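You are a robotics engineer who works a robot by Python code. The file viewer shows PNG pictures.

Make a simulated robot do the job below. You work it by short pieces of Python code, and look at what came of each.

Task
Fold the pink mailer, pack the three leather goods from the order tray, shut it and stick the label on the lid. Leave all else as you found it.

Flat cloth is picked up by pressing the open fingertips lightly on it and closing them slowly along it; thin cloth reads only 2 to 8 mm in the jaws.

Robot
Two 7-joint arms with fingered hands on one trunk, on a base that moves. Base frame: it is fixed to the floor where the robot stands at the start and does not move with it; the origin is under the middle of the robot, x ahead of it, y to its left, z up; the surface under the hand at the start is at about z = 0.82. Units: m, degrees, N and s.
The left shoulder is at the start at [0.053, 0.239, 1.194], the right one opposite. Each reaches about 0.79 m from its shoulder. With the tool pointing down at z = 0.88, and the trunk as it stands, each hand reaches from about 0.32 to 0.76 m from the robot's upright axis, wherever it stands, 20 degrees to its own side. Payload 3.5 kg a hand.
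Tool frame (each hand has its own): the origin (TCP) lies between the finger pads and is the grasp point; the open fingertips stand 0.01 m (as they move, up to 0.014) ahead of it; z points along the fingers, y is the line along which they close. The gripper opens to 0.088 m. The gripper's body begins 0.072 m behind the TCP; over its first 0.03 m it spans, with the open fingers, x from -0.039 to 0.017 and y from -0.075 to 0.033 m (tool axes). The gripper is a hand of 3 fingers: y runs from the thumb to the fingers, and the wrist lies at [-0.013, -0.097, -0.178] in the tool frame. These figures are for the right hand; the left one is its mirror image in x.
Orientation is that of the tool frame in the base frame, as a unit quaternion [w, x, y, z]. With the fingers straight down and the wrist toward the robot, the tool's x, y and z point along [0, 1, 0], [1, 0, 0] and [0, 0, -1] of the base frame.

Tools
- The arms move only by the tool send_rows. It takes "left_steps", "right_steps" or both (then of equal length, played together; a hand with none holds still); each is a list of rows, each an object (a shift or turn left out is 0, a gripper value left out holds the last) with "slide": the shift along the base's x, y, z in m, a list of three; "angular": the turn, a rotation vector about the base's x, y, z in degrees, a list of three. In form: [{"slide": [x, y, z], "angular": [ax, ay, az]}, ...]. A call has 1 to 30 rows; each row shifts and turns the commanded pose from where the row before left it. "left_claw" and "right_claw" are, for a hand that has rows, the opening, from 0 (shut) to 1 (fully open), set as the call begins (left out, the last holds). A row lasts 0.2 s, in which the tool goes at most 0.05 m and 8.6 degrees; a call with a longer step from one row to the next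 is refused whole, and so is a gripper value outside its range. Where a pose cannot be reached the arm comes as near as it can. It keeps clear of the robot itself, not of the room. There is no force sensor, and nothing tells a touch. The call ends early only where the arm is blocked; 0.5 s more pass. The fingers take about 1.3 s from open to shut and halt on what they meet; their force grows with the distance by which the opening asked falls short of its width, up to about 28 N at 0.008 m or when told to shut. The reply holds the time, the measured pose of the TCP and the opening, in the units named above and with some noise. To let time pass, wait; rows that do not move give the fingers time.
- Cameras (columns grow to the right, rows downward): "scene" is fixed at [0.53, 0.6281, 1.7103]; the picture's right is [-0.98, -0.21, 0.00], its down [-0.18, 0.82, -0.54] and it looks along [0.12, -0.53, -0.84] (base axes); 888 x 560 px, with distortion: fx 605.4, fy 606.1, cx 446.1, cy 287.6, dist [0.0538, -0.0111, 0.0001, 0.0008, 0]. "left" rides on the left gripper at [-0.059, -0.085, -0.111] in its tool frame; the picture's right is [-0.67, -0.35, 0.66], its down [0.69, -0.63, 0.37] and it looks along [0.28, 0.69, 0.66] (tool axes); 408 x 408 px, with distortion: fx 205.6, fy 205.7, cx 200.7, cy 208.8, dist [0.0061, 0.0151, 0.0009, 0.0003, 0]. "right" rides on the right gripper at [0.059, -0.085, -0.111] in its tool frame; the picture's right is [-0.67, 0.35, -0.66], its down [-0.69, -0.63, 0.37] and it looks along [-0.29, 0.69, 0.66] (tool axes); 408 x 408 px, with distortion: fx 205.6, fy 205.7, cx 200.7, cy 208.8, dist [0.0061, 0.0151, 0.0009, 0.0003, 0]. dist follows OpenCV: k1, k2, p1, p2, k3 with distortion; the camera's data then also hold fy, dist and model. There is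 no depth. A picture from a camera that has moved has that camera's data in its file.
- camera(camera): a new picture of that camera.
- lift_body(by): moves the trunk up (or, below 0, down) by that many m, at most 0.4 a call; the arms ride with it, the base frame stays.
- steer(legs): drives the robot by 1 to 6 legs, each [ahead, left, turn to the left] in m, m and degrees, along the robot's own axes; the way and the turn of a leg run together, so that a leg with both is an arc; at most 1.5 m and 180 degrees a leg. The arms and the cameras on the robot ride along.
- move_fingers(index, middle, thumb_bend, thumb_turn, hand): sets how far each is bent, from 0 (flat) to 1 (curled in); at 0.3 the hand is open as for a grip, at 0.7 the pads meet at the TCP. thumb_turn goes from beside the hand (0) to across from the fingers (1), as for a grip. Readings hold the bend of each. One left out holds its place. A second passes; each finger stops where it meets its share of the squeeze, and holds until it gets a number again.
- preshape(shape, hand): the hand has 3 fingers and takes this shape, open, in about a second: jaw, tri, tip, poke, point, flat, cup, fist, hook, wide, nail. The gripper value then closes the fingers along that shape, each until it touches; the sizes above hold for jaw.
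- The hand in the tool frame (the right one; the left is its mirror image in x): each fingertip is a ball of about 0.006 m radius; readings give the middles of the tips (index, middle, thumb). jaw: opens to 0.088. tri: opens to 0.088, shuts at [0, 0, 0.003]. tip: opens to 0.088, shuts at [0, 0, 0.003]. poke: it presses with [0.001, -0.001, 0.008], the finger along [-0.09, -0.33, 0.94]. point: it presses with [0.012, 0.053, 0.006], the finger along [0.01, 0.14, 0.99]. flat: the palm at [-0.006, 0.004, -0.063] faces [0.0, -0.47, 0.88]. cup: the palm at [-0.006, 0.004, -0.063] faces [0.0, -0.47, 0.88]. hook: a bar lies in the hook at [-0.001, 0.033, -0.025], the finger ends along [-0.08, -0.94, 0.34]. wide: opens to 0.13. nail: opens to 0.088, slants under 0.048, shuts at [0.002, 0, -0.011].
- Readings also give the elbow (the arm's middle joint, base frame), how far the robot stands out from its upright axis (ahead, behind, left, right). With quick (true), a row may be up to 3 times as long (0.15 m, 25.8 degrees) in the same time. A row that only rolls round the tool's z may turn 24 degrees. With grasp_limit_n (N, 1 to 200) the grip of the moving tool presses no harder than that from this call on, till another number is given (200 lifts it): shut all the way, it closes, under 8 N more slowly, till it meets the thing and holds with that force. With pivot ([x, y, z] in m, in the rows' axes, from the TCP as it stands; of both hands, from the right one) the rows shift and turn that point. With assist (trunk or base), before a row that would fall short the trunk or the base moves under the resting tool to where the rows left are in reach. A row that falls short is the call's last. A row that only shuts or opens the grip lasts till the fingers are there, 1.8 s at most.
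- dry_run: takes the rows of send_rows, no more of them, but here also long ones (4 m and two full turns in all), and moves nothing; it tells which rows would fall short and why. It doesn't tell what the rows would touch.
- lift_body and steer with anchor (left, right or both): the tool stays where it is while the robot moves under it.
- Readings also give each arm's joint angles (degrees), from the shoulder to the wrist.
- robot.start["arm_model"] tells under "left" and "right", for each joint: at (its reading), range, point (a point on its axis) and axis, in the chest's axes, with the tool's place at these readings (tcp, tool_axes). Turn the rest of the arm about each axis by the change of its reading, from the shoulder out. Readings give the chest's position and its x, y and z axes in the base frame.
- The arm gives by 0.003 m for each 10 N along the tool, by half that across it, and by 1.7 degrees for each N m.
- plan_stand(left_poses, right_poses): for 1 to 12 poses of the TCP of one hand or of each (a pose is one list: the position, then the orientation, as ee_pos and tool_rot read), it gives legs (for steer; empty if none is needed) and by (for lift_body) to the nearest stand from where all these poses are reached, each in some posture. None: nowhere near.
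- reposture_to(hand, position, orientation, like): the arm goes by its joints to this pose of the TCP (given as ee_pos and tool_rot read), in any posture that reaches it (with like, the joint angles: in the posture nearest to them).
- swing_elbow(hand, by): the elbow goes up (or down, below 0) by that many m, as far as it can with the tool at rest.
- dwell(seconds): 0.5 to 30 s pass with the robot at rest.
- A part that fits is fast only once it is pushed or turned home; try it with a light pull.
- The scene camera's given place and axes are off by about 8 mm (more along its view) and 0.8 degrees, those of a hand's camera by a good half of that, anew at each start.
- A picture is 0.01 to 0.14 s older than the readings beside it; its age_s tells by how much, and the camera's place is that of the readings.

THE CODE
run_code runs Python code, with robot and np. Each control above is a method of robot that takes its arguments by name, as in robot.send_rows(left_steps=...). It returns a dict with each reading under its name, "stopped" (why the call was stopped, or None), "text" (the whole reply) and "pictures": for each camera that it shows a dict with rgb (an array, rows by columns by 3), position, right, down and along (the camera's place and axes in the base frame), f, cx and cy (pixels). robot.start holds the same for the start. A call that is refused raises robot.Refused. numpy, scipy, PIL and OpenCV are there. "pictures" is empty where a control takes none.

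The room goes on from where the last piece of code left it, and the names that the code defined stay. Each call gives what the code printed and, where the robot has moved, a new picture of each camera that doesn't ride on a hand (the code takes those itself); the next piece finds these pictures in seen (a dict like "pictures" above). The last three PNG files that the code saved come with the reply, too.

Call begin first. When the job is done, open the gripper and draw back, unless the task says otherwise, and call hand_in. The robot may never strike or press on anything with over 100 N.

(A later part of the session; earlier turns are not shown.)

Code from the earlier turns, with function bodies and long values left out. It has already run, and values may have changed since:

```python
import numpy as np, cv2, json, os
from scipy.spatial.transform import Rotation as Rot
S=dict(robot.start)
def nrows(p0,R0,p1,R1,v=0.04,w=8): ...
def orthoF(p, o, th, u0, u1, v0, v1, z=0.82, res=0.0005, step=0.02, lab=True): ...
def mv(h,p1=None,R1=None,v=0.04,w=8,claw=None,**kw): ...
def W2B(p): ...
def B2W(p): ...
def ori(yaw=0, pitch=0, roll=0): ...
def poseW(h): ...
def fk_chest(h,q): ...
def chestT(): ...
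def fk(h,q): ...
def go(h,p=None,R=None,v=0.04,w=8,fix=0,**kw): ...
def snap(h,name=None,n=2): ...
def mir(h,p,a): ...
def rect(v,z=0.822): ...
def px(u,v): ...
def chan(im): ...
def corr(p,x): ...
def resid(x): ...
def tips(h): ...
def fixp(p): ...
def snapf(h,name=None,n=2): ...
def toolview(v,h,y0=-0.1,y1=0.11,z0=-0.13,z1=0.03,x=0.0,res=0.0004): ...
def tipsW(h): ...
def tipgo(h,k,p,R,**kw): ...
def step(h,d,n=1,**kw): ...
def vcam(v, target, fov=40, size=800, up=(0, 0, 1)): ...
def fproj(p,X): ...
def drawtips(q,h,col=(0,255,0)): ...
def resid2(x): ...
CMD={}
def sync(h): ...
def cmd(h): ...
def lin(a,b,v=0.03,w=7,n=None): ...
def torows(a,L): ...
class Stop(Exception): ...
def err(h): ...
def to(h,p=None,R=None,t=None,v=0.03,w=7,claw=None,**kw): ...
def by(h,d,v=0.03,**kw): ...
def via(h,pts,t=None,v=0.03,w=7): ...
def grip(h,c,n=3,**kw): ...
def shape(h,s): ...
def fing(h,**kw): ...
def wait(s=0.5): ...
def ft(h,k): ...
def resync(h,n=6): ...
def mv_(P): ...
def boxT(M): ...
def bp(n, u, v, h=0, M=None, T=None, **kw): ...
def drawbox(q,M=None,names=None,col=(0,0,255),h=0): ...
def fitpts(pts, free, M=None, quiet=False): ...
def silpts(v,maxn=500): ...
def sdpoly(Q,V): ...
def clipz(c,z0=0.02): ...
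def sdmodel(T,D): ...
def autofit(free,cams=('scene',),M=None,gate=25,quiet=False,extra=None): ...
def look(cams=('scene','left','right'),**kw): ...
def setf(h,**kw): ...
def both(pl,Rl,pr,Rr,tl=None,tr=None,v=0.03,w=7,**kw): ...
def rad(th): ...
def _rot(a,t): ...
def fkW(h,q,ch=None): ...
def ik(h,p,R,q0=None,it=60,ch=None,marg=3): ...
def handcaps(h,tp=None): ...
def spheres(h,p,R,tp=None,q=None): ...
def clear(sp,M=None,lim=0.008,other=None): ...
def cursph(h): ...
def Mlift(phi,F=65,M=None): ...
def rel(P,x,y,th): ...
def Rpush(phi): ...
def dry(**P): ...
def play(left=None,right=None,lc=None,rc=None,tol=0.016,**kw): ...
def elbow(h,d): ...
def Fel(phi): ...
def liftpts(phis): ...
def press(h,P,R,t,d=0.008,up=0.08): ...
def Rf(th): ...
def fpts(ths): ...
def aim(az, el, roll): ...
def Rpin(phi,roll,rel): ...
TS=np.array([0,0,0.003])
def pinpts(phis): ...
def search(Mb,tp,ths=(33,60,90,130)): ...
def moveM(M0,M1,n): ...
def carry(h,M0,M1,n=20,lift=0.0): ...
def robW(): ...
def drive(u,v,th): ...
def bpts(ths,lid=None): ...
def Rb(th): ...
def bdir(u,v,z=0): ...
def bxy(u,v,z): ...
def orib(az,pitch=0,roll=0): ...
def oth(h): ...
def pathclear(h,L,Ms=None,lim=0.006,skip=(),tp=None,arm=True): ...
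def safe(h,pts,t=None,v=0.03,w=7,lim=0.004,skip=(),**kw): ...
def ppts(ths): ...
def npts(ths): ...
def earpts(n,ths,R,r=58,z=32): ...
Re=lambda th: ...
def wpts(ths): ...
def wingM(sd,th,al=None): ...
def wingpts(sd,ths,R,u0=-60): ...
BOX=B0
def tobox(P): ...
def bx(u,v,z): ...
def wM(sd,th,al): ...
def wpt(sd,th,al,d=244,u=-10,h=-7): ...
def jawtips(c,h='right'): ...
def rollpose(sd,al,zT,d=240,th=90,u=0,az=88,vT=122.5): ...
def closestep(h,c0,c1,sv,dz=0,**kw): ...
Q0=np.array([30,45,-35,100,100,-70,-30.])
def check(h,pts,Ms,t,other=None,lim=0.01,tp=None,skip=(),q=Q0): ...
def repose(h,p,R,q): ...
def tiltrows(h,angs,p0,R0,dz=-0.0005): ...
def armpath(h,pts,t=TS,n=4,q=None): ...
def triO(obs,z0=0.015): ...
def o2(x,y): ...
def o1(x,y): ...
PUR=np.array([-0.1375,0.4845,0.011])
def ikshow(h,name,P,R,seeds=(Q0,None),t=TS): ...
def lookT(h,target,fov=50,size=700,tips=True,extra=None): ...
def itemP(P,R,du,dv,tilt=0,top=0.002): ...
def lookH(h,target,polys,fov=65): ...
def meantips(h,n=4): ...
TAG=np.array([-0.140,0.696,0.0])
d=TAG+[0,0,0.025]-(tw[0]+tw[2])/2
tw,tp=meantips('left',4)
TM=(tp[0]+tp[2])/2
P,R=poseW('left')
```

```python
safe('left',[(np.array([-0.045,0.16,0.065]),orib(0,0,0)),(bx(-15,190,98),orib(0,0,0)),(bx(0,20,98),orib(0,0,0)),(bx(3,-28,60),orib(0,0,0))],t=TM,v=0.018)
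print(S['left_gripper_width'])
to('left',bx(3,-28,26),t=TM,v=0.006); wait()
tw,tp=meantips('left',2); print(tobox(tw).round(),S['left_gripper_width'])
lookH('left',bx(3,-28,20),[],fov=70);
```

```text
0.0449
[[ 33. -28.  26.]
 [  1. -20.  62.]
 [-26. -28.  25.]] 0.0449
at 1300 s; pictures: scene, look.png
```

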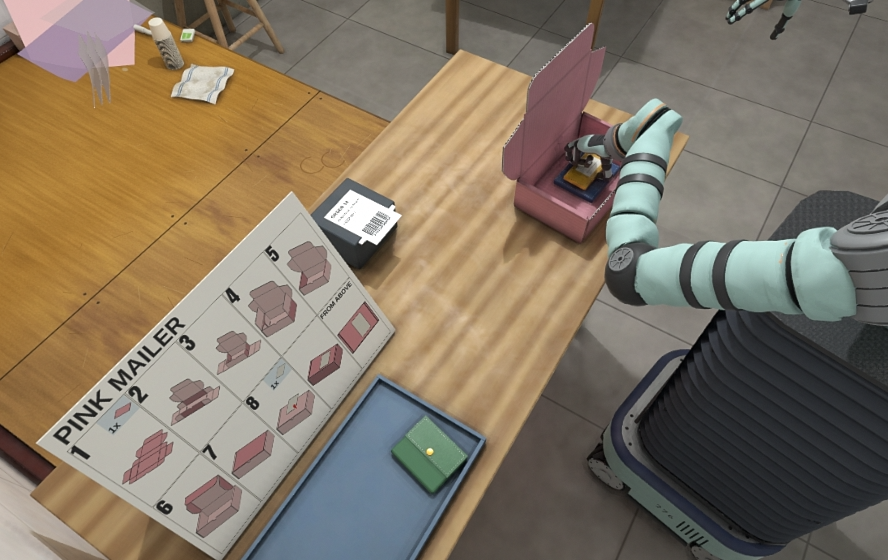

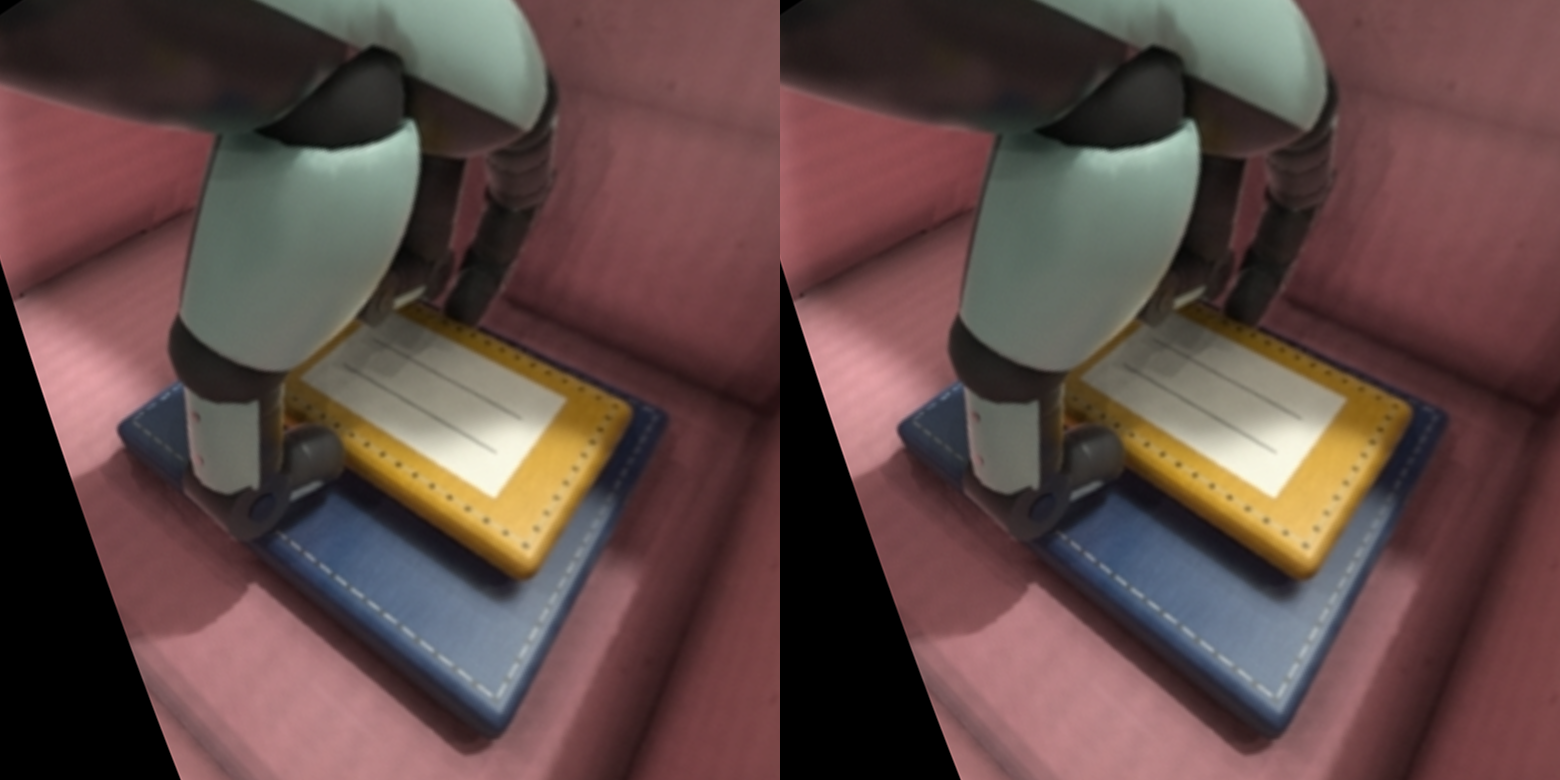

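```python
grip('left',0.65,n=4)
by('left',[0,0,0.02],v=0.006)
safe('left',[(bx(0,-28,105),orib(0,0,0)),(bx(-15,100,115),orib(0,0,0)),(np.array([-0.04,0.2,0.11]),ori(0,0,0))],t=TM)
shape('left','jaw'); grip('left',0.97,n=4,grasp_limit_n=200)
L=armpath('left',[(np.array([-0.12,0.44,0.08]),ori(30,0,0)),(PUR+[0,0,0.06],ori(86,0,0)),(PUR+[0,0.002,0.025],ori(86,0,0))],t=TS)
play(left=L)
tw,tp=meantips('left',3); print(tw,S['left_gripper_width'],S['left_joint angles'])
purP=[[-0.095,0.444,0.017],[-0.184,0.450,0.017],[-0.180,0.525,0.017],[-0.091,0.519,0.017]]
lookT('left',PUR,fov=65,extra=[purP])
```

```text
0 [-0.048  0.227  0.098] [ 14.  68. -13. 116.  67. -80.  66.] 0.0 el [-0.39  0.38  0.26] wr [-0.15  0.23  0.28]
4 [-0.084  0.333  0.09 ] [ -4.  75.   1. 112.  66. -71.  66.] 0.0 el [-0.45  0.4   0.29] wr [-0.18  0.32  0.27]
8 [-0.12   0.44   0.083] [-18.  75.  13. 102.  67. -64.  63.] 0.0 el [-0.49  0.4   0.3 ] wr [-0.21  0.4   0.26]
12 [-0.128  0.46   0.079] [-12.  74.   8. 102.  63. -83.  95.] 0.0 el [-0.48  0.4   0.29] wr [-0.19  0.39  0.26]
16 [-0.136  0.48   0.075] [  -3.   73.    2.   97.   68. -104.  123.] 0.0 el [-0.45  0.4   0.28] wr [-0.17  0.39  0.25]
19 [-0.138  0.486  0.039] [   1.   69.   -2.   91.   64. -104.  127.] 0.0 el [-0.44  0.39  0.26] wr [-0.16  0.39  0.22]
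every row is in reach
left fingertips at the last pose, as now bent (base frame): [[0.658, 0.4, 0.857], [0.647, 0.408, 0.856], [0.601, 0.32, 0.858]]
[[-0.1294  0.5366  0.0375]
 [-0.143   0.5371  0.037 ]
 [-0.1409  0.4387  0.0383]] 0.079 [0.1, 68.4, -1.1, 91.7, 63.3, -103.8, 126.3]
at 1326 s; pictures: scene, look.png
```

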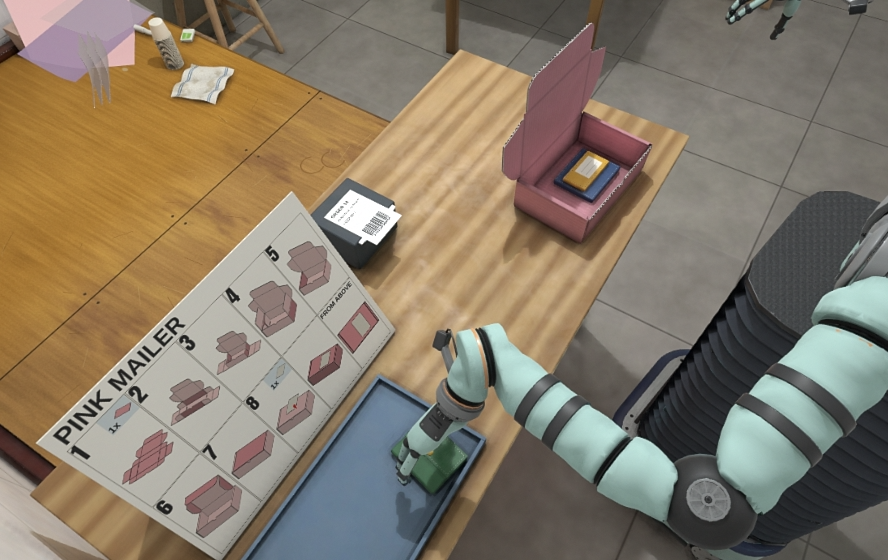

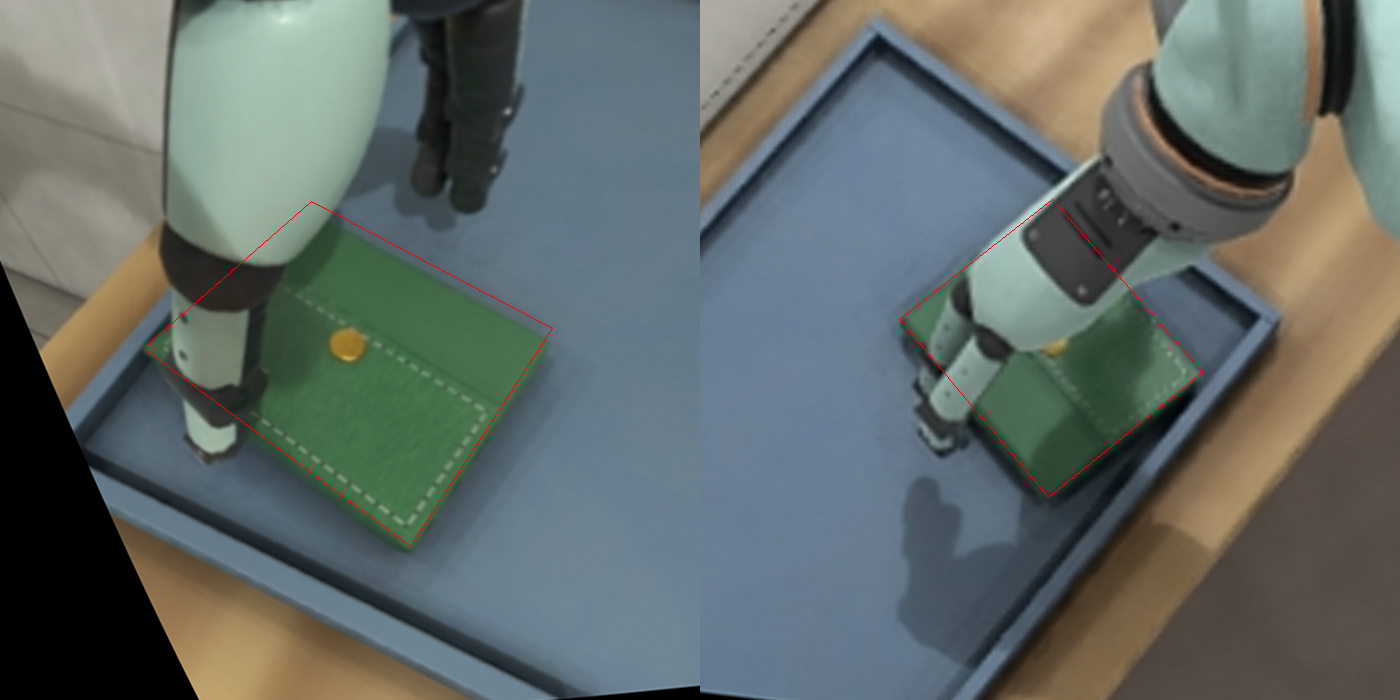

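```python
by('left',[0,-0.002,-0.013],v=0.005)
tw,tp=meantips('left',2); print(tw)
dz=0.0135-tw[:,2].mean()
by('left',[0,0,dz],v=0.003)
tw,tp=meantips('left',2); print(tw,err('left'))
grip('left',0.0,n=8,grasp_limit_n=9)
tw,tp=meantips('left',2); print(tw,err('left'),S['left_gripper_width'])
by('left',[0.002,0,0.025],v=0.005)
tw,tp=meantips('left',3); print(tw,err('left'),S['left_gripper_width'])
lookT('left',PUR+[0,0,0.02],fov=65)
```

```text
[[-0.1285  0.5348  0.0236]
 [-0.1421  0.5352  0.0231]
 [-0.14    0.4368  0.0244]]
[[-0.1291  0.5342  0.0149]
 [-0.1427  0.5347  0.0144]
 [-0.1406  0.4363  0.0157]] (array([0.2, 0.8, 1.3]), array([ 0.2,  0.2, -0.1]))
[[-0.1284  0.5261  0.0144]
 [-0.1436  0.5284  0.0143]
 [-0.1393  0.4446  0.0146]] (array([0.2, 0.8, 1.2]), array([ 0.2,  0.2, -0.1])) 0.0688
[[-0.1274  0.5258  0.0396]
 [-0.1414  0.5281  0.0394]
 [-0.1372  0.4433  0.0396]] (array([-0. , -0.3,  1.2]), array([ 0.2,  0.2, -0.1])) 0.0665
at 1348 s; pictures: scene, look.png
```

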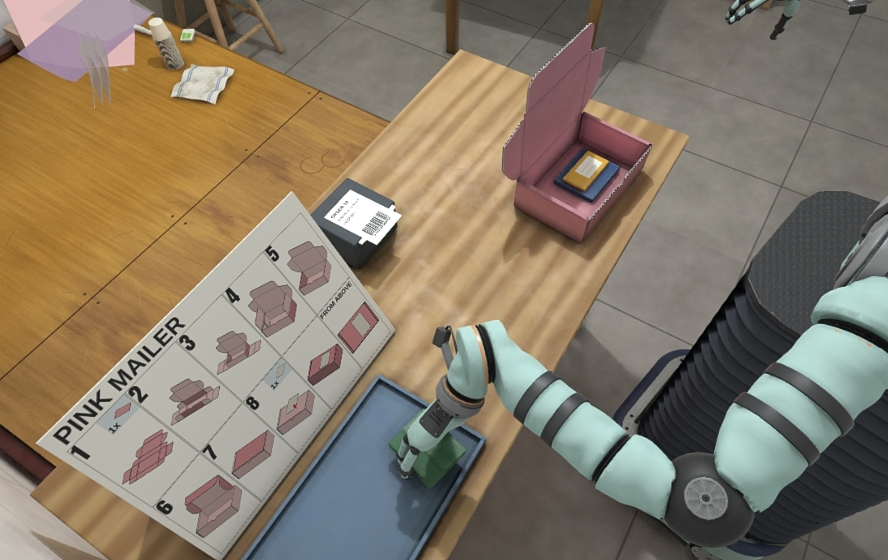

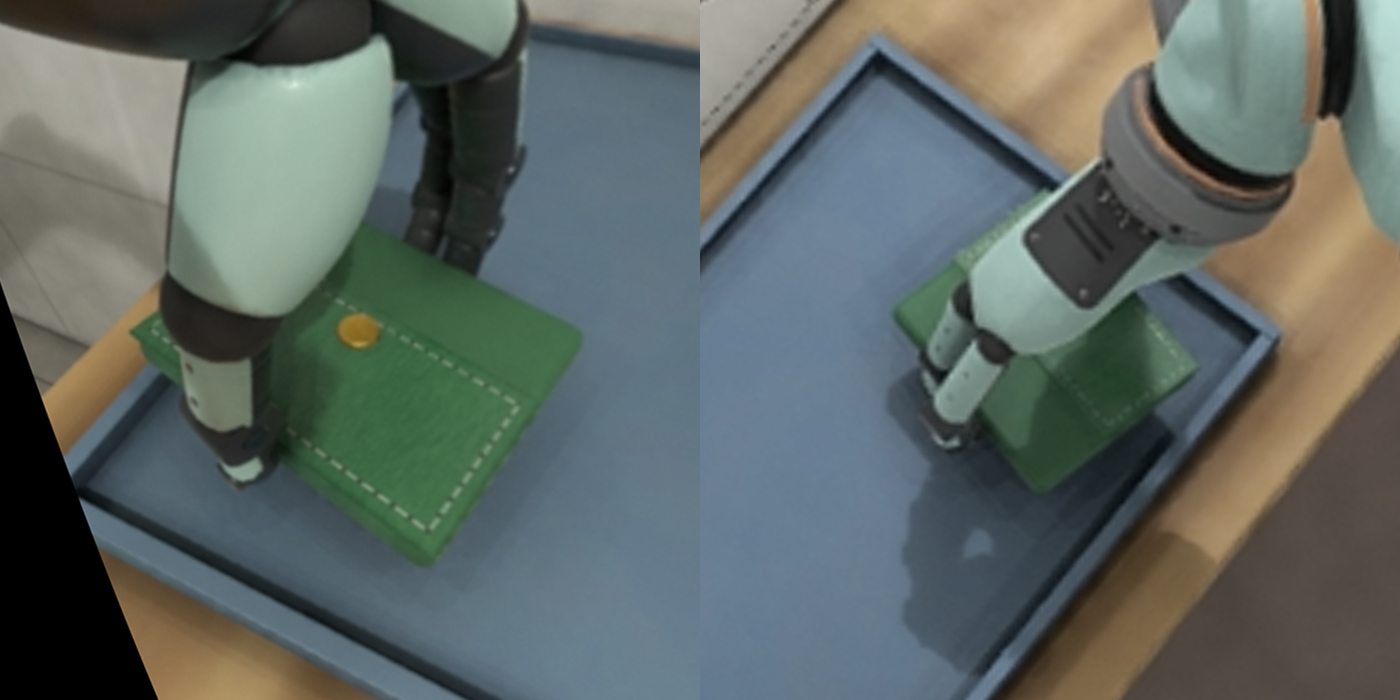

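```python
TM=(tp[:2].mean(0)+tp[2])/2
to('left',np.array([-0.115,0.44,0.055]),ori(45,0,0),t=TM,v=0.012,w=4)
to('left',np.array([-0.08,0.30,0.055]),ori(2,0,0),t=TM,v=0.015,w=4)
print(S['left_gripper_width'])
safe('left',[(np.array([-0.045,0.17,0.065]),orib(0,0,0)),(bx(-15,190,98),orib(0,0,0)),(bx(0,20,98),orib(0,0,0)),(bx(4,-26,60),orib(0,0,0))],t=TM,v=0.018)
print(S['left_gripper_width'])
to('left',bx(4,-26,33),t=TM,v=0.005)
tw,tp=meantips('left',2); print(tobox(tw).round(),S['left_gripper_width'],err('left'))
lookT('left',bx(3,-28,25),fov=70)
```

```text
0.0695
0.0699
[[ 44. -31.  34.]
 [ 45. -16.  34.]
 [-38. -26.  34.]] 0.0672 (array([0.2, 0.4, 1.2]), array([-0. , -0.3, -0.4]))
at 1371 s; pictures: scene, look.png
```

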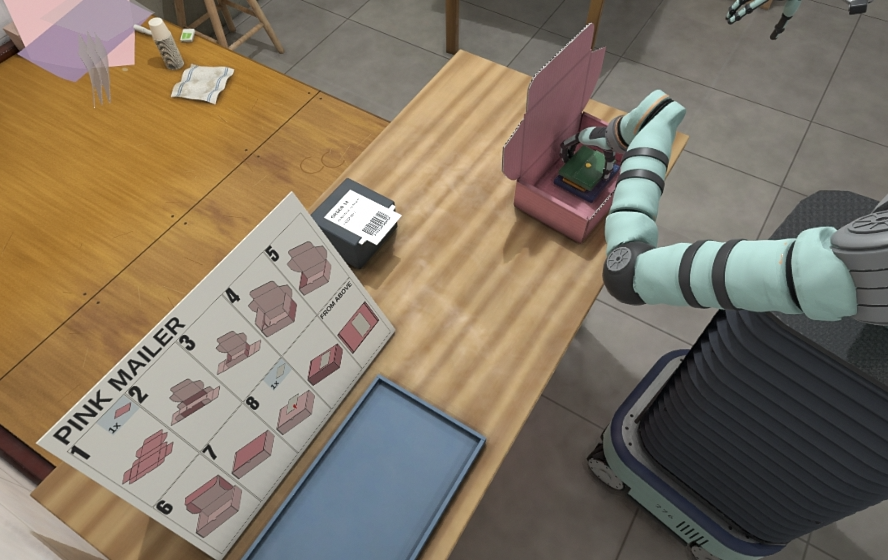

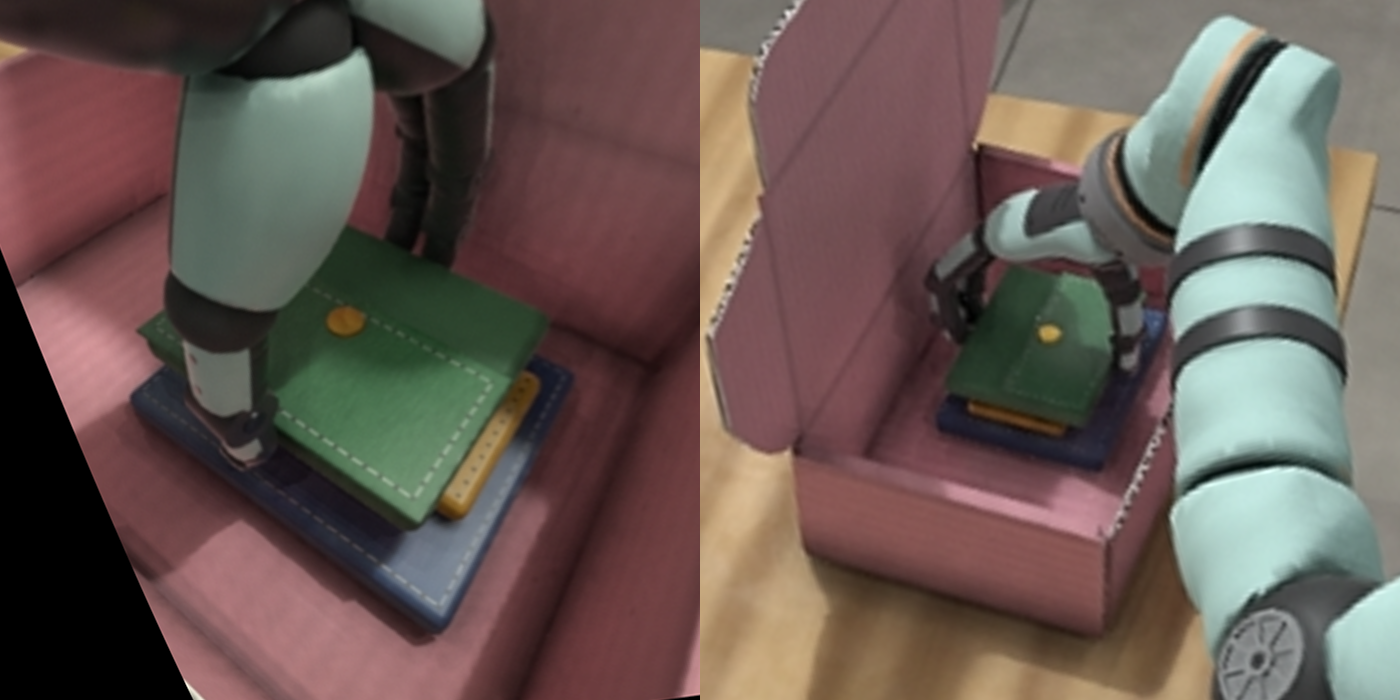

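```python
by('left',[0,0,-0.003],v=0.002); wait()
grip('left',0.95,n=4,grasp_limit_n=200)
by('left',[0,0,0.025],v=0.006)
safe('left',[(bx(-3,-26,105),orib(0,0,0)),(bx(-25,110,125),orib(-30,0,0)),(bx(-25,170,135),orib(-60,5,0))],t=TS)
print(S['left_joint angles'])
look(target=bx(0,0,60),fov=60,cams=('scene','left'))
BOX.update(autofit(['u','v','yaw','B']))
```

```text
[32.2, 56.4, -20.0, 110.7, 99.3, -78.6, 5.9]
{'u': -0.009, 'v': -0.1079, 'yaw': 2.4, 'B': 87.7} sig [0.6 0.4 0.1 0.1] n 345 med 0.43 in2mm 0.98
at 1388 s; pictures: scene, look.png
```

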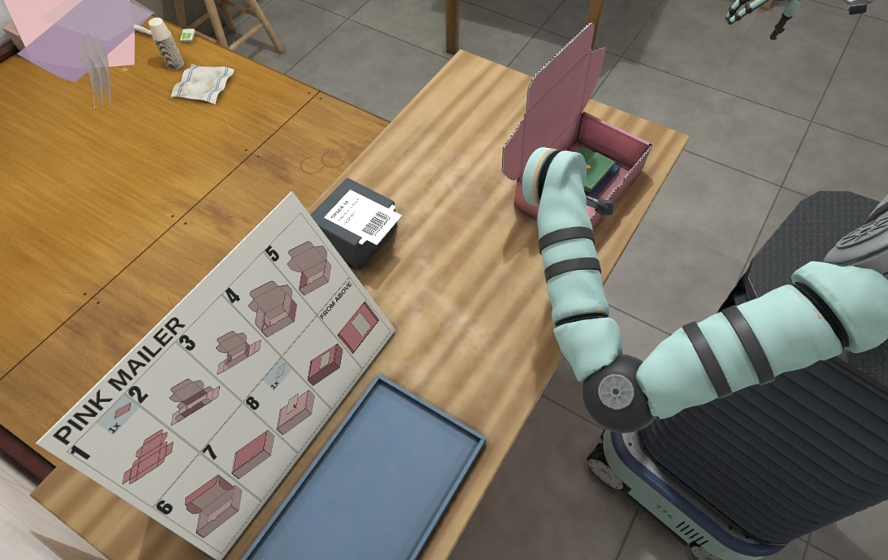

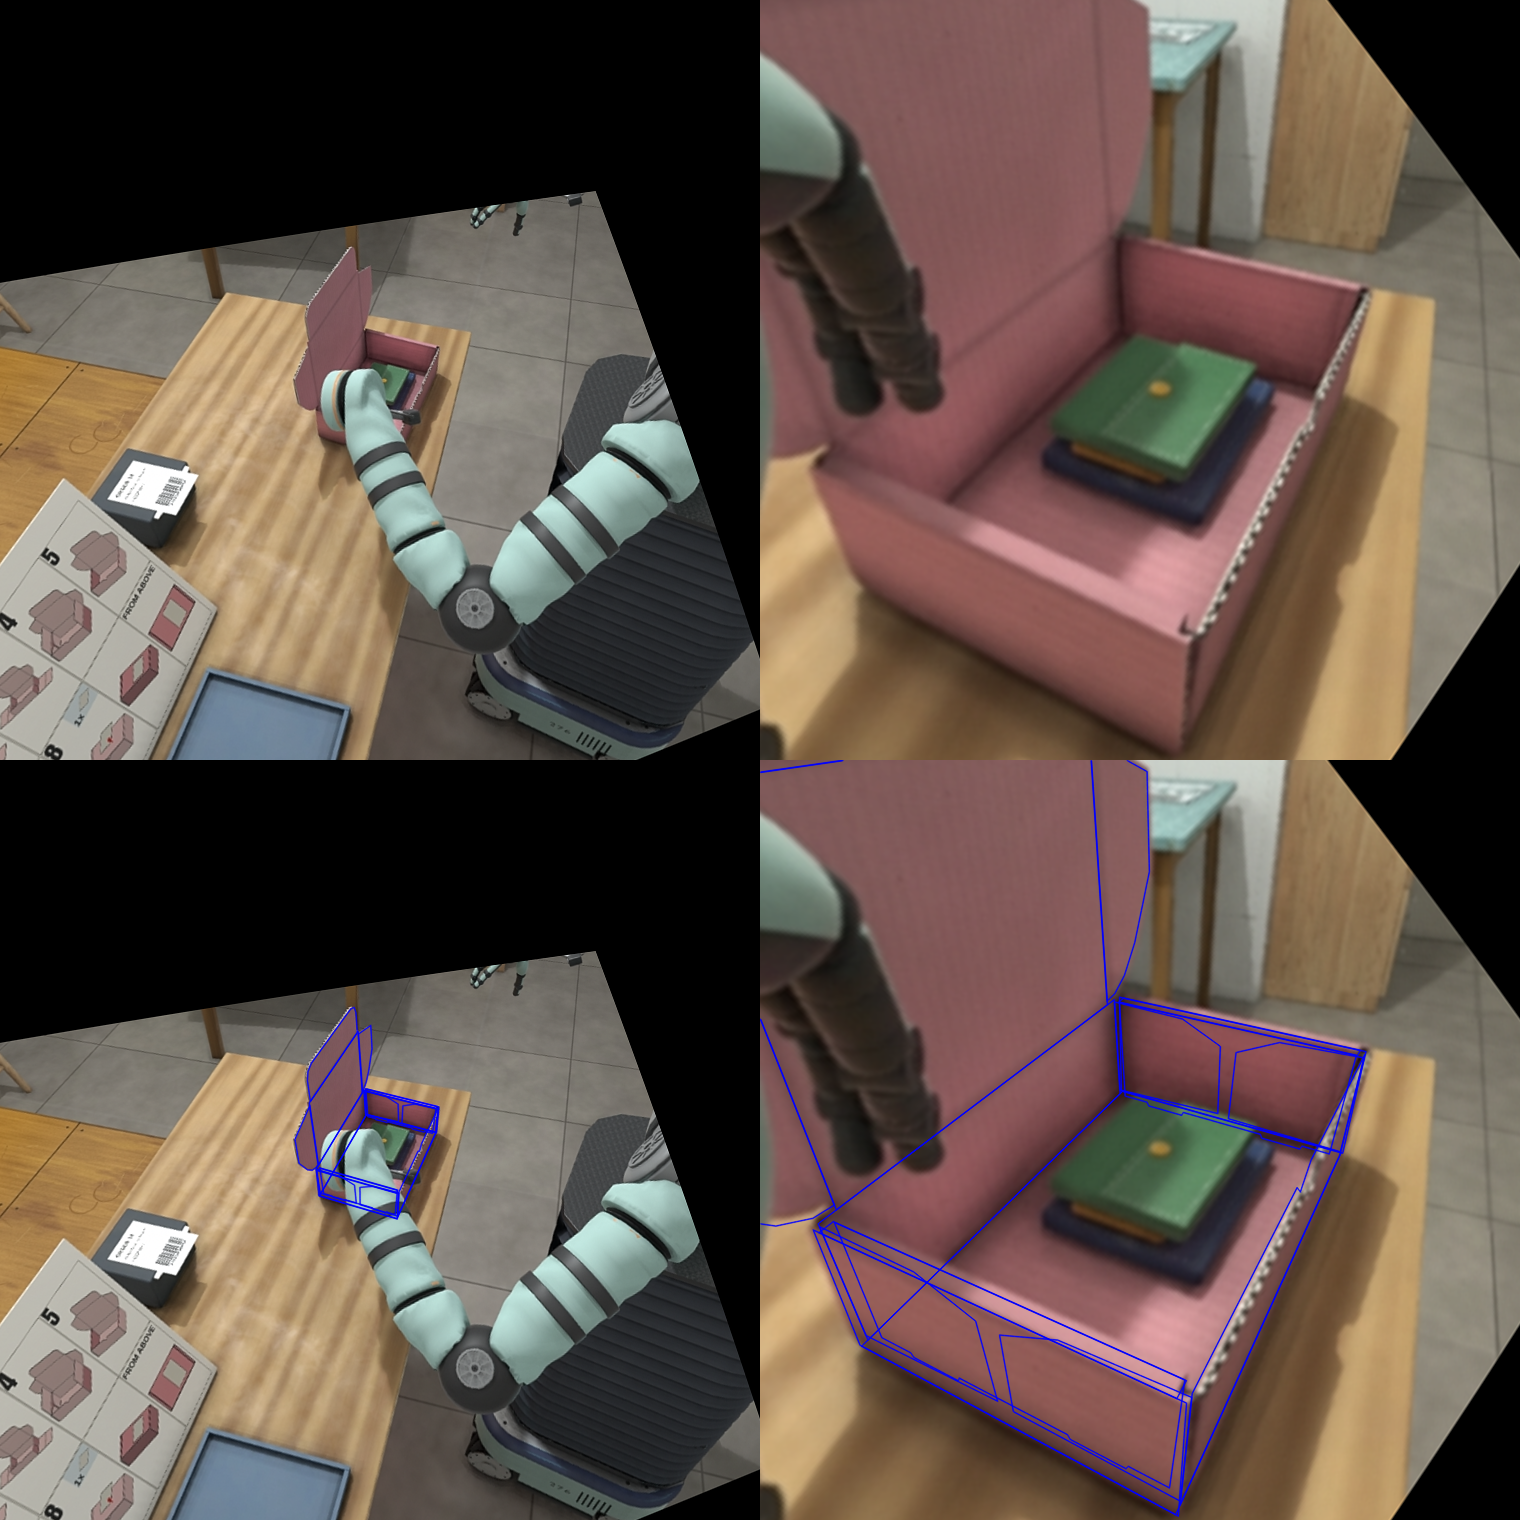

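```python
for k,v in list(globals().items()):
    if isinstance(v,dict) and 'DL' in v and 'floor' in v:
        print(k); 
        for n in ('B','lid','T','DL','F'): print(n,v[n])
sp=spheres('left',np.zeros(3),Rot.identity(),jawtips(0.45,'left'),None)
print(type(sp)); 
for s in sp: print(s)
print(tobox(bp('lid',141.5,0)),tobox(bp('lid',285,0)),tobox(bp('T',347,0)),tobox(bp('DL',240,150,-7,DL=90)))
```

```text
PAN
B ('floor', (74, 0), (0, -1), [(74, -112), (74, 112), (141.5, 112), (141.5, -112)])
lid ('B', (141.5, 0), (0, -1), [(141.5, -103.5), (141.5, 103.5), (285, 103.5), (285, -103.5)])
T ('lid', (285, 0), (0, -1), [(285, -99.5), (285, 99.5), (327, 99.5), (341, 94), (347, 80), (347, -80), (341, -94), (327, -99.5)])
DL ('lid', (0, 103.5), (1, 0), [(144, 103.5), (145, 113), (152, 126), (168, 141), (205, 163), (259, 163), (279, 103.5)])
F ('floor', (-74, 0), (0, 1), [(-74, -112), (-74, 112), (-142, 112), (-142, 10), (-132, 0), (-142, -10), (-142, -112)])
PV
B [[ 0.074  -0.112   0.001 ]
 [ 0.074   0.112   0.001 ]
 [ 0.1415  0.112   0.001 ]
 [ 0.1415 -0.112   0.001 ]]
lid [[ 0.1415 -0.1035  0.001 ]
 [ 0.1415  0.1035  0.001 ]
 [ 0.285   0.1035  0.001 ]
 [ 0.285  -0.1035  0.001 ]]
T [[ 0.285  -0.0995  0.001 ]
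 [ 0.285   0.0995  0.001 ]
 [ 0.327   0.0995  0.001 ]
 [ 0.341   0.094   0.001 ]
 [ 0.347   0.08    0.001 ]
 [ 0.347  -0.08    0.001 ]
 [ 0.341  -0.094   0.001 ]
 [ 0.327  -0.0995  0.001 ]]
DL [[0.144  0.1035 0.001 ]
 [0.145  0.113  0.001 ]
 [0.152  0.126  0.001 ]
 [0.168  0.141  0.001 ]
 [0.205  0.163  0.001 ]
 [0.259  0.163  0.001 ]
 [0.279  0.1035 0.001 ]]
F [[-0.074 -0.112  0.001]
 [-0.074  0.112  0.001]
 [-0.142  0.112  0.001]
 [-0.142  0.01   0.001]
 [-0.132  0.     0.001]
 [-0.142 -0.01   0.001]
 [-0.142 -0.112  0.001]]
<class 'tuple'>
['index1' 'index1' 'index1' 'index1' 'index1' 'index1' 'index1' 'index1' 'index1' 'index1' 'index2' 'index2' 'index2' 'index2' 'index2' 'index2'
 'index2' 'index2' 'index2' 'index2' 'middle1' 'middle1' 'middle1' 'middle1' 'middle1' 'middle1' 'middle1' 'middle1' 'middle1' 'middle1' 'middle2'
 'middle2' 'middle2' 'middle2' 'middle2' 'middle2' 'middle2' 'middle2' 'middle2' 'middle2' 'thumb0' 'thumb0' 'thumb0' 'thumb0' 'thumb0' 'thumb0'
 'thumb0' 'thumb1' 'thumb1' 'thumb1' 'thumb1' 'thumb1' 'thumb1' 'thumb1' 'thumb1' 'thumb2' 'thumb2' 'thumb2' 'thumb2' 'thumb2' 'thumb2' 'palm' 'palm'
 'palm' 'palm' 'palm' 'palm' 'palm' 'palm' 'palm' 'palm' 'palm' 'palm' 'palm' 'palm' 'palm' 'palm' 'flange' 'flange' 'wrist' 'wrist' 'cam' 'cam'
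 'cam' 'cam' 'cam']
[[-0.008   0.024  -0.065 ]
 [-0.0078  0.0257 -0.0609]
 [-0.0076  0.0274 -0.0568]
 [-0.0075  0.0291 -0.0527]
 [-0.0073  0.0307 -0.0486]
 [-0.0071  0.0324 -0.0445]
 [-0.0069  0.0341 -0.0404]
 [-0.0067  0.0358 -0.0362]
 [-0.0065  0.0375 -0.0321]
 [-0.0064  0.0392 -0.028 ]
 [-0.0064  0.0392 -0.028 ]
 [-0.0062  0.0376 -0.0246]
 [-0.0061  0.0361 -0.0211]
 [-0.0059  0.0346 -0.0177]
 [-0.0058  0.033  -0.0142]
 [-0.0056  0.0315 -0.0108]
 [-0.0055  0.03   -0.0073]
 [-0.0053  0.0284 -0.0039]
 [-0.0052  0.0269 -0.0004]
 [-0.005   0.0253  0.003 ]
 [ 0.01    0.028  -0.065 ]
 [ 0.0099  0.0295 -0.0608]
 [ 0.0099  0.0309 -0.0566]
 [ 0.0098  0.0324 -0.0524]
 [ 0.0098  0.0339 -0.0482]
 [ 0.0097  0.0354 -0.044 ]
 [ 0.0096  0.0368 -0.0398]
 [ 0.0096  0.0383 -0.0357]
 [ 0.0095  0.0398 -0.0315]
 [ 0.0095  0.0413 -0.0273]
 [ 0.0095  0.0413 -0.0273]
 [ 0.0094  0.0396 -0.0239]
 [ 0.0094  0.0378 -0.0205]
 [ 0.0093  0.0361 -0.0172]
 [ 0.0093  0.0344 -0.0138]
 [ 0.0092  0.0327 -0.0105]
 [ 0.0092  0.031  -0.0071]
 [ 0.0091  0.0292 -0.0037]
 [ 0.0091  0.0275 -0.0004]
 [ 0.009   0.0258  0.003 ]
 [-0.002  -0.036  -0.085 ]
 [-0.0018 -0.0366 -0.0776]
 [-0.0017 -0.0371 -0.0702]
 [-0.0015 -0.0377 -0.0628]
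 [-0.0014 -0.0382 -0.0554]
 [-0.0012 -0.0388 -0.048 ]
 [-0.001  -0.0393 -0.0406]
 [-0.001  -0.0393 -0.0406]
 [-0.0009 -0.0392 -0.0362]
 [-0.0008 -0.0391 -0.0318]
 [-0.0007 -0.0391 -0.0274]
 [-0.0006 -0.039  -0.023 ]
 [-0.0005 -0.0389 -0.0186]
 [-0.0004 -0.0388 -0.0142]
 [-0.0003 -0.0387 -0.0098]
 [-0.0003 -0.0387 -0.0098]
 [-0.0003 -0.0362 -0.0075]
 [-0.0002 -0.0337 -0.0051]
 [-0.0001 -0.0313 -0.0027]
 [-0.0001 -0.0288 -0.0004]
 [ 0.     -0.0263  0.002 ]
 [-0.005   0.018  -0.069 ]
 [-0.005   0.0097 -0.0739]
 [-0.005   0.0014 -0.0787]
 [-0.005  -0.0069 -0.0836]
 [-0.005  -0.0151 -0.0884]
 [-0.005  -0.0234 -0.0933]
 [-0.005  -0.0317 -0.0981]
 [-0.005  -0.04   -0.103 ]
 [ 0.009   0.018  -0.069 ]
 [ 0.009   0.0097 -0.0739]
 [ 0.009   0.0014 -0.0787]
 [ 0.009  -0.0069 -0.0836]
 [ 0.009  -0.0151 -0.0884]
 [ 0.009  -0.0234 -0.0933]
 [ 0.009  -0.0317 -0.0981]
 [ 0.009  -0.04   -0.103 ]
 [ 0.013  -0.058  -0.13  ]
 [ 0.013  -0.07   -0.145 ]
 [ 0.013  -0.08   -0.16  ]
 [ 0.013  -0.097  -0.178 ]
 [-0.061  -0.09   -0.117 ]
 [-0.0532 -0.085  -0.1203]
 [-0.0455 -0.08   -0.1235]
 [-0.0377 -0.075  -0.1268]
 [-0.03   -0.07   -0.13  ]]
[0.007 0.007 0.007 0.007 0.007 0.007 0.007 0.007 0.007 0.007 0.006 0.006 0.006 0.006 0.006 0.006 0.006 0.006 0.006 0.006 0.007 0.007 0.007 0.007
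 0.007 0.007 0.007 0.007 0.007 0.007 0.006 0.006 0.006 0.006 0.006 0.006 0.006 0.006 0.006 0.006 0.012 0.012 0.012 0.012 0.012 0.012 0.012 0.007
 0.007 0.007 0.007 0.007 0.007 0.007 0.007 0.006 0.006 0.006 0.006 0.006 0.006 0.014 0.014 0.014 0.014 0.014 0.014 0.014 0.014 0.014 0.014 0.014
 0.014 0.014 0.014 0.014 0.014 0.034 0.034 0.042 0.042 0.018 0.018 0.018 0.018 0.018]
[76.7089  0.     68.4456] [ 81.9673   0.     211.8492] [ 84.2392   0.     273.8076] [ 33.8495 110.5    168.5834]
at 1388 s; pictures: none, as the robot has not moved
```

```python
safe('left',[(bx(-50,230,150),orib(-70,10,0))],t=TS)
drive(-0.485,-0.128,2.4)
cc=0.55
grip('left',cc,n=4); grip('right',cc,n=4,grasp_limit_n=200)
HS={'L':'left','R':'right'}
TPS={h:meantips(h,3)[1] for h in('left','right')}; print(TPS)
from scipy.optimize import brentq
def dM(D,lam=0): return {**BOX,'DL':D,'DR':D,'lid':lam}
def dustpose(sd,D,lam=0,az=None,roll=15,pitch=0,fr=1.0,s=240,w=150,h=-7):
    sv=1 if sd=='L' else -1; hh=HS[sd]; tp=TPS[hh]; M=dM(D,lam)
    P=bp('D'+sd,s,sv*w,h,M=M)
    Q=Rot.from_rotvec(bdir(0,-1,0)*np.radians(lam*fr))
    mk=lambda a: Q*orib(-sv*a,pitch,sv*roll)
    if az is None:
        O=bp('lid',240,0,0,M=M); n=bp('lid',240,0,1000,M=M)-O
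        az=brentq(lambda a: (P+mk(a).apply(tp[1]-tp[2])-O)@n-0.007,20,140)
    return P,mk(az),az
for sd in 'LR':
    h=HS[sd]; q=Q0
    for D,lam,az in [(-10,0,None),(0,0,None),(25,0,None),(50,0,None),(70,0,75),(92,0,80),(92,25,85),(92,50,88)]:
        P,R,a=dustpose(sd,D,lam,az); p=P-R.apply(TPS[h][2]); q,e=ik(h,p,R,q)
        print(sd,D,lam,round(a),tobox(P).round(),tobox(p+R.apply(TPS[h][1])).round(),q.round(),round(e,3),clear(spheres(h,p,R,TPS[h],q),dM(max(D,0),lam),0.01))
```

```text
drive None [-0.4885 -0.1265  2.5   ]
left offset [-0.3988  2.2015 -0.825 ] [0.3798 0.5221 1.2437] [0. 0. 0.]
right offset [-0.0515  0.1996 -0.8   ] [0.4719 0.5872 0.8185] [0. 0. 0.]
{'left': array([[-0.0049,  0.0298,  0.0042],
       [ 0.0095,  0.0305,  0.0032],
       [-0.0002, -0.0318,  0.0033]]), 'right': array([[ 0.0051,  0.0301,  0.0035],
       [-0.0097,  0.0296,  0.0023],
       [-0.0002, -0.03  ,  0.0031]])}
L -10 0 119 [ 96. 148. 166.] [ 74.  89. 169.] [  67.   38.  -39.   68.  132. -105.  -56.] 0.0 {('middle2', 'lid'): 0.0, ('palm', 'T'): 7.7, ('middle2', 'DL'): 9.1, ('thumb2', 'DL'): 8.0, ('thumb1', 'DL'): 5.5, ('thumb0', 'DL'): 9.6}
L 0 0 111 [ 88. 150. 167.] [ 74.  89. 169.] [ 64.  40. -38.  74. 126. -98. -49.] 0.0 {('middle2', 'lid'): -0.0, ('palm', 'T'): 9.3, ('middle2', 'DL'): 9.5, ('thumb2', 'DL'): 0.0, ('thumb1', 'DL'): -3.5, ('thumb0', 'DL'): 8.8}
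L 25 0 93 [ 67. 149. 167.] [ 74.  86. 170.] [ 60.  45. -39.  89. 112. -84. -30.] 0.0 {('middle2', 'lid'): 0.0, ('middle1', 'lid'): 8.7, ('thumb1', 'DL'): -2.1, ('thumb2', 'DL'): 0.0, ('thumb0', 'DL'): 9.0}
L 50 0 76 [ 50. 139. 168.] [ 74.  81. 171.] [ 59.  48. -43.  99.  96. -77.  -6.] 0.0 {('middle2', 'lid'): -0.0, ('middle1', 'lid'): 4.7, ('middle2', 'T'): 10.0, ('middle1', 'T'): 8.1, ('thumb1', 'DL'): -0.2, ('thumb2', 'DL'): 0.0, ('thumb0', 'DL'): 9.4}
L 70 0 75 [ 39. 126. 169.] [ 65.  68. 171.] [ 60.  47. -44. 101.  93. -77.  -1.] 0.0 {('middle2', 'lid'): 9.3, ('thumb2', 'DL'): 0.0, ('thumb1', 'DL'): 3.9}
L 92 0 80 [ 34. 109. 169.] [ 54.  49. 171.] [ 60.  45. -44. 101.  96. -78.  -5.] 0.0 {('thumb2', 'DL'): 0.0, ('thumb1', 'DL'): 8.6}
L 92 25 85 [ -4. 109. 141.] [  8.  48. 150.] [ 43.  47. -43. 123.  59. -66.  -8.] 0.0 {('thumb2', 'DL'): 0.0, ('thumb1', 'DL'): 9.2}
L 92 50 88 [-28. 109. 100.] [-22.  47. 111.] [ 21.  42. -45. 127.  15. -45. -21.] 0.0 {('thumb2', 'DL'): 0.0, ('thumb1', 'DL'): 9.5}
R -10 0 120 [  96. -148.  166.] [ 74. -92. 169.] [  67.   38.  -39.   67.  132. -105.  -56.] 0.0 {('middle2', 'lid'): 0.0, ('palm', 'T'): 8.8, ('middle2', 'DR'): 6.5, ('thumb2', 'DR'): 8.0, ('thumb1', 'DR'): 5.9, ('thumb0', 'DR'): 9.9}
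R 0 0 112 [  88. -150.  167.] [ 74. -91. 170.] [ 64.  40. -38.  74. 127. -98. -50.] 0.0 {('middle2', 'lid'): -0.0, ('middle2', 'DR'): 7.0, ('thumb2', 'DR'): 0.0, ('thumb1', 'DR'): -3.2, ('thumb0', 'DR'): 8.8}
R 25 0 92 [  67. -149.  167.] [ 74. -89. 171.] [ 60.  45. -39.  89. 111. -83. -30.] 0.0 {('middle2', 'lid'): 0.0, ('middle1', 'lid'): 8.6, ('middle2', 'DR'): 9.4, ('thumb2', 'DR'): 0.0, ('thumb1', 'DR'): -2.0, ('thumb0', 'DR'): 9.0}
R 50 0 75 [  50. -139.  168.] [ 74. -84. 171.] [ 59.  48. -43.  99.  95. -77.  -4.] 0.0 {('middle2', 'lid'): -0.0, ('middle1', 'lid'): 3.9, ('middle2', 'T'): 9.4, ('middle1', 'T'): 7.4, ('thumb1', 'DR'): -0.2, ('thumb2', 'DR'): -0.0, ('thumb0', 'DR'): 9.4}
R 70 0 75 [  39. -126.  169.] [ 63. -71. 172.] [ 59.  47. -44. 102.  93. -77.  -1.] 0.0 {('thumb2', 'DR'): 0.0, ('thumb1', 'DR'): 4.3}
R 92 0 80 [  34. -109.  169.] [ 53. -52. 172.] [ 60.  45. -44. 101.  95. -77.  -5.] 0.0 {('thumb2', 'DR'): 0.0, ('thumb1', 'DR'): 9.1}
R 92 25 85 [  -4. -109.  141.] [  7. -50. 150.] [ 43.  47. -43. 123.  59. -66.  -8.] 0.0 {('thumb2', 'DR'): 0.0, ('thumb1', 'DR'): 9.7}
R 92 50 88 [ -28. -109.  100.] [-23. -50. 111.] [ 21.  42. -45. 127.  14. -45. -21.] 0.0 {('thumb2', 'DR'): -0.0}
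at 1420 s; pictures: scene
```

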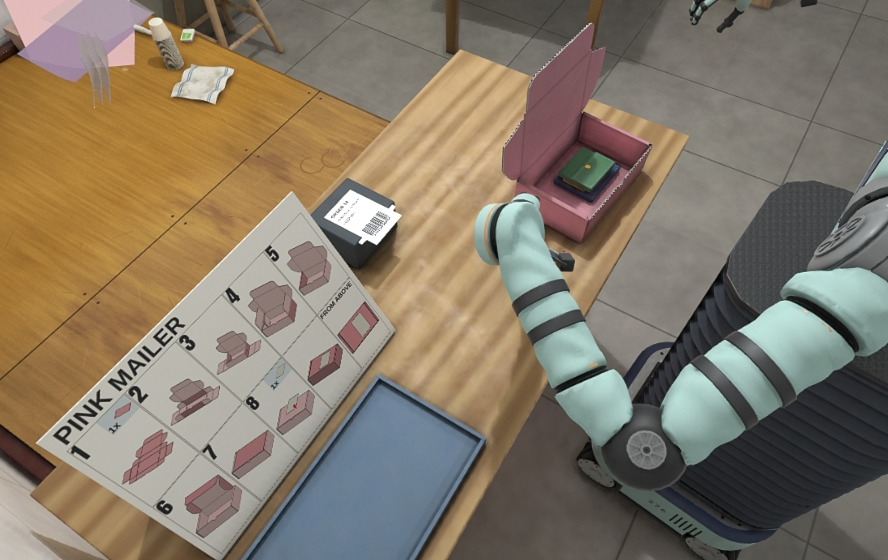

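```python
def play2(PL,PR,tl,tr,v=0.02,w=6,lim=0.003,skip=(),Ms=None,**kw):
    A={'left':(PL,tl),'right':(PR,tr)}; L={'left':[],'right':[]}
    cur={h:(CMD[h][0]+CMD[h][1].apply(A[h][1]),CMD[h][1]) for h in A}
    for i in range(len(PL)):
        n=1
        for h,(P,t) in A.items():
            a=cur[h]; b=P[i]; n=max(n,nrows(a[0],a[1],b[0],b[1],v,w),nrows(a[0]-a[1].apply(t),a[1],b[0]-b[1].apply(t),b[1],0.04,w))
        for h,(P,t) in A.items():
            L[h]+=[(q-Q.apply(t),Q) for q,Q in lin(cur[h],(np.array(P[i][0]),P[i][1]),n=n)]; cur[h]=(np.array(P[i][0]),P[i][1])
    for h in A:
        c=pathclear(h,L[h],Ms=Ms,lim=lim,skip=skip)
        if c: print('NOT CLEAR',h,c,len(L[h])); raise Stop('clear')
    return play(left=L['left'],right=L['right'],**kw)
tl,tr=TPS['left'][2],TPS['right'][2]
PP={}
for sd in 'LR':
    sv=1 if sd=='L' else -1
    P,R,a=dustpose(sd,-10,0,124,roll=12,s=246)
    PP[sd]=[(P+bdir(-0.05,sv*0.12,0.0),orib(-sv*95,0,sv*12)),(P+bdir(-0.001,sv*0.095,0),R),(P+bdir(-0.001,0,0),R)]
    print(tobox(P),tobox(P+R.apply(TPS[HS[sd]][1]-TPS[HS[sd]][2])))
    print(pathclear(HS[sd],via(HS[sd],PP[sd],t=TPS[HS[sd]][2]),lim=0.008))
play2(PP['L'][:2],PP['R'][:2],tl,tr,v=0.03)
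print(S['left_joint angles'],S['right_joint angles'],err('left'),err('right'))
look(target=bx(80,0,160),fov=70)
```

```text
[ 95.8589 148.078  172.2607] [ 68.8699  91.135  174.3753]
{('middle2', 'DL'): (5.7, 10), ('middle2', 'lid'): (5.7, 13), ('thumb2', 'DL'): (7.3, 13)}
[  95.8589 -148.078   172.2607] [ 70.0969 -93.5641 175.0184]
{('middle2', 'DR'): (4.5, 15), ('middle2', 'lid'): (4.5, 17), ('thumb2', 'DR'): (7.3, 17)}
[64.3, 43.8, -31.7, 62.6, 143.7, -124.9, -56.0] [65.4, 44.8, -35.1, 61.7, 144.6, -122.7, -58.3] (array([-1.1, -1.4, -0. ]), array([-0.2, -0.1, -0. ])) (array([ 0.5, -0.8, -1.4]), array([0.1, 0.1, 0.1]))
at 1424 s; pictures: scene, look.png
```

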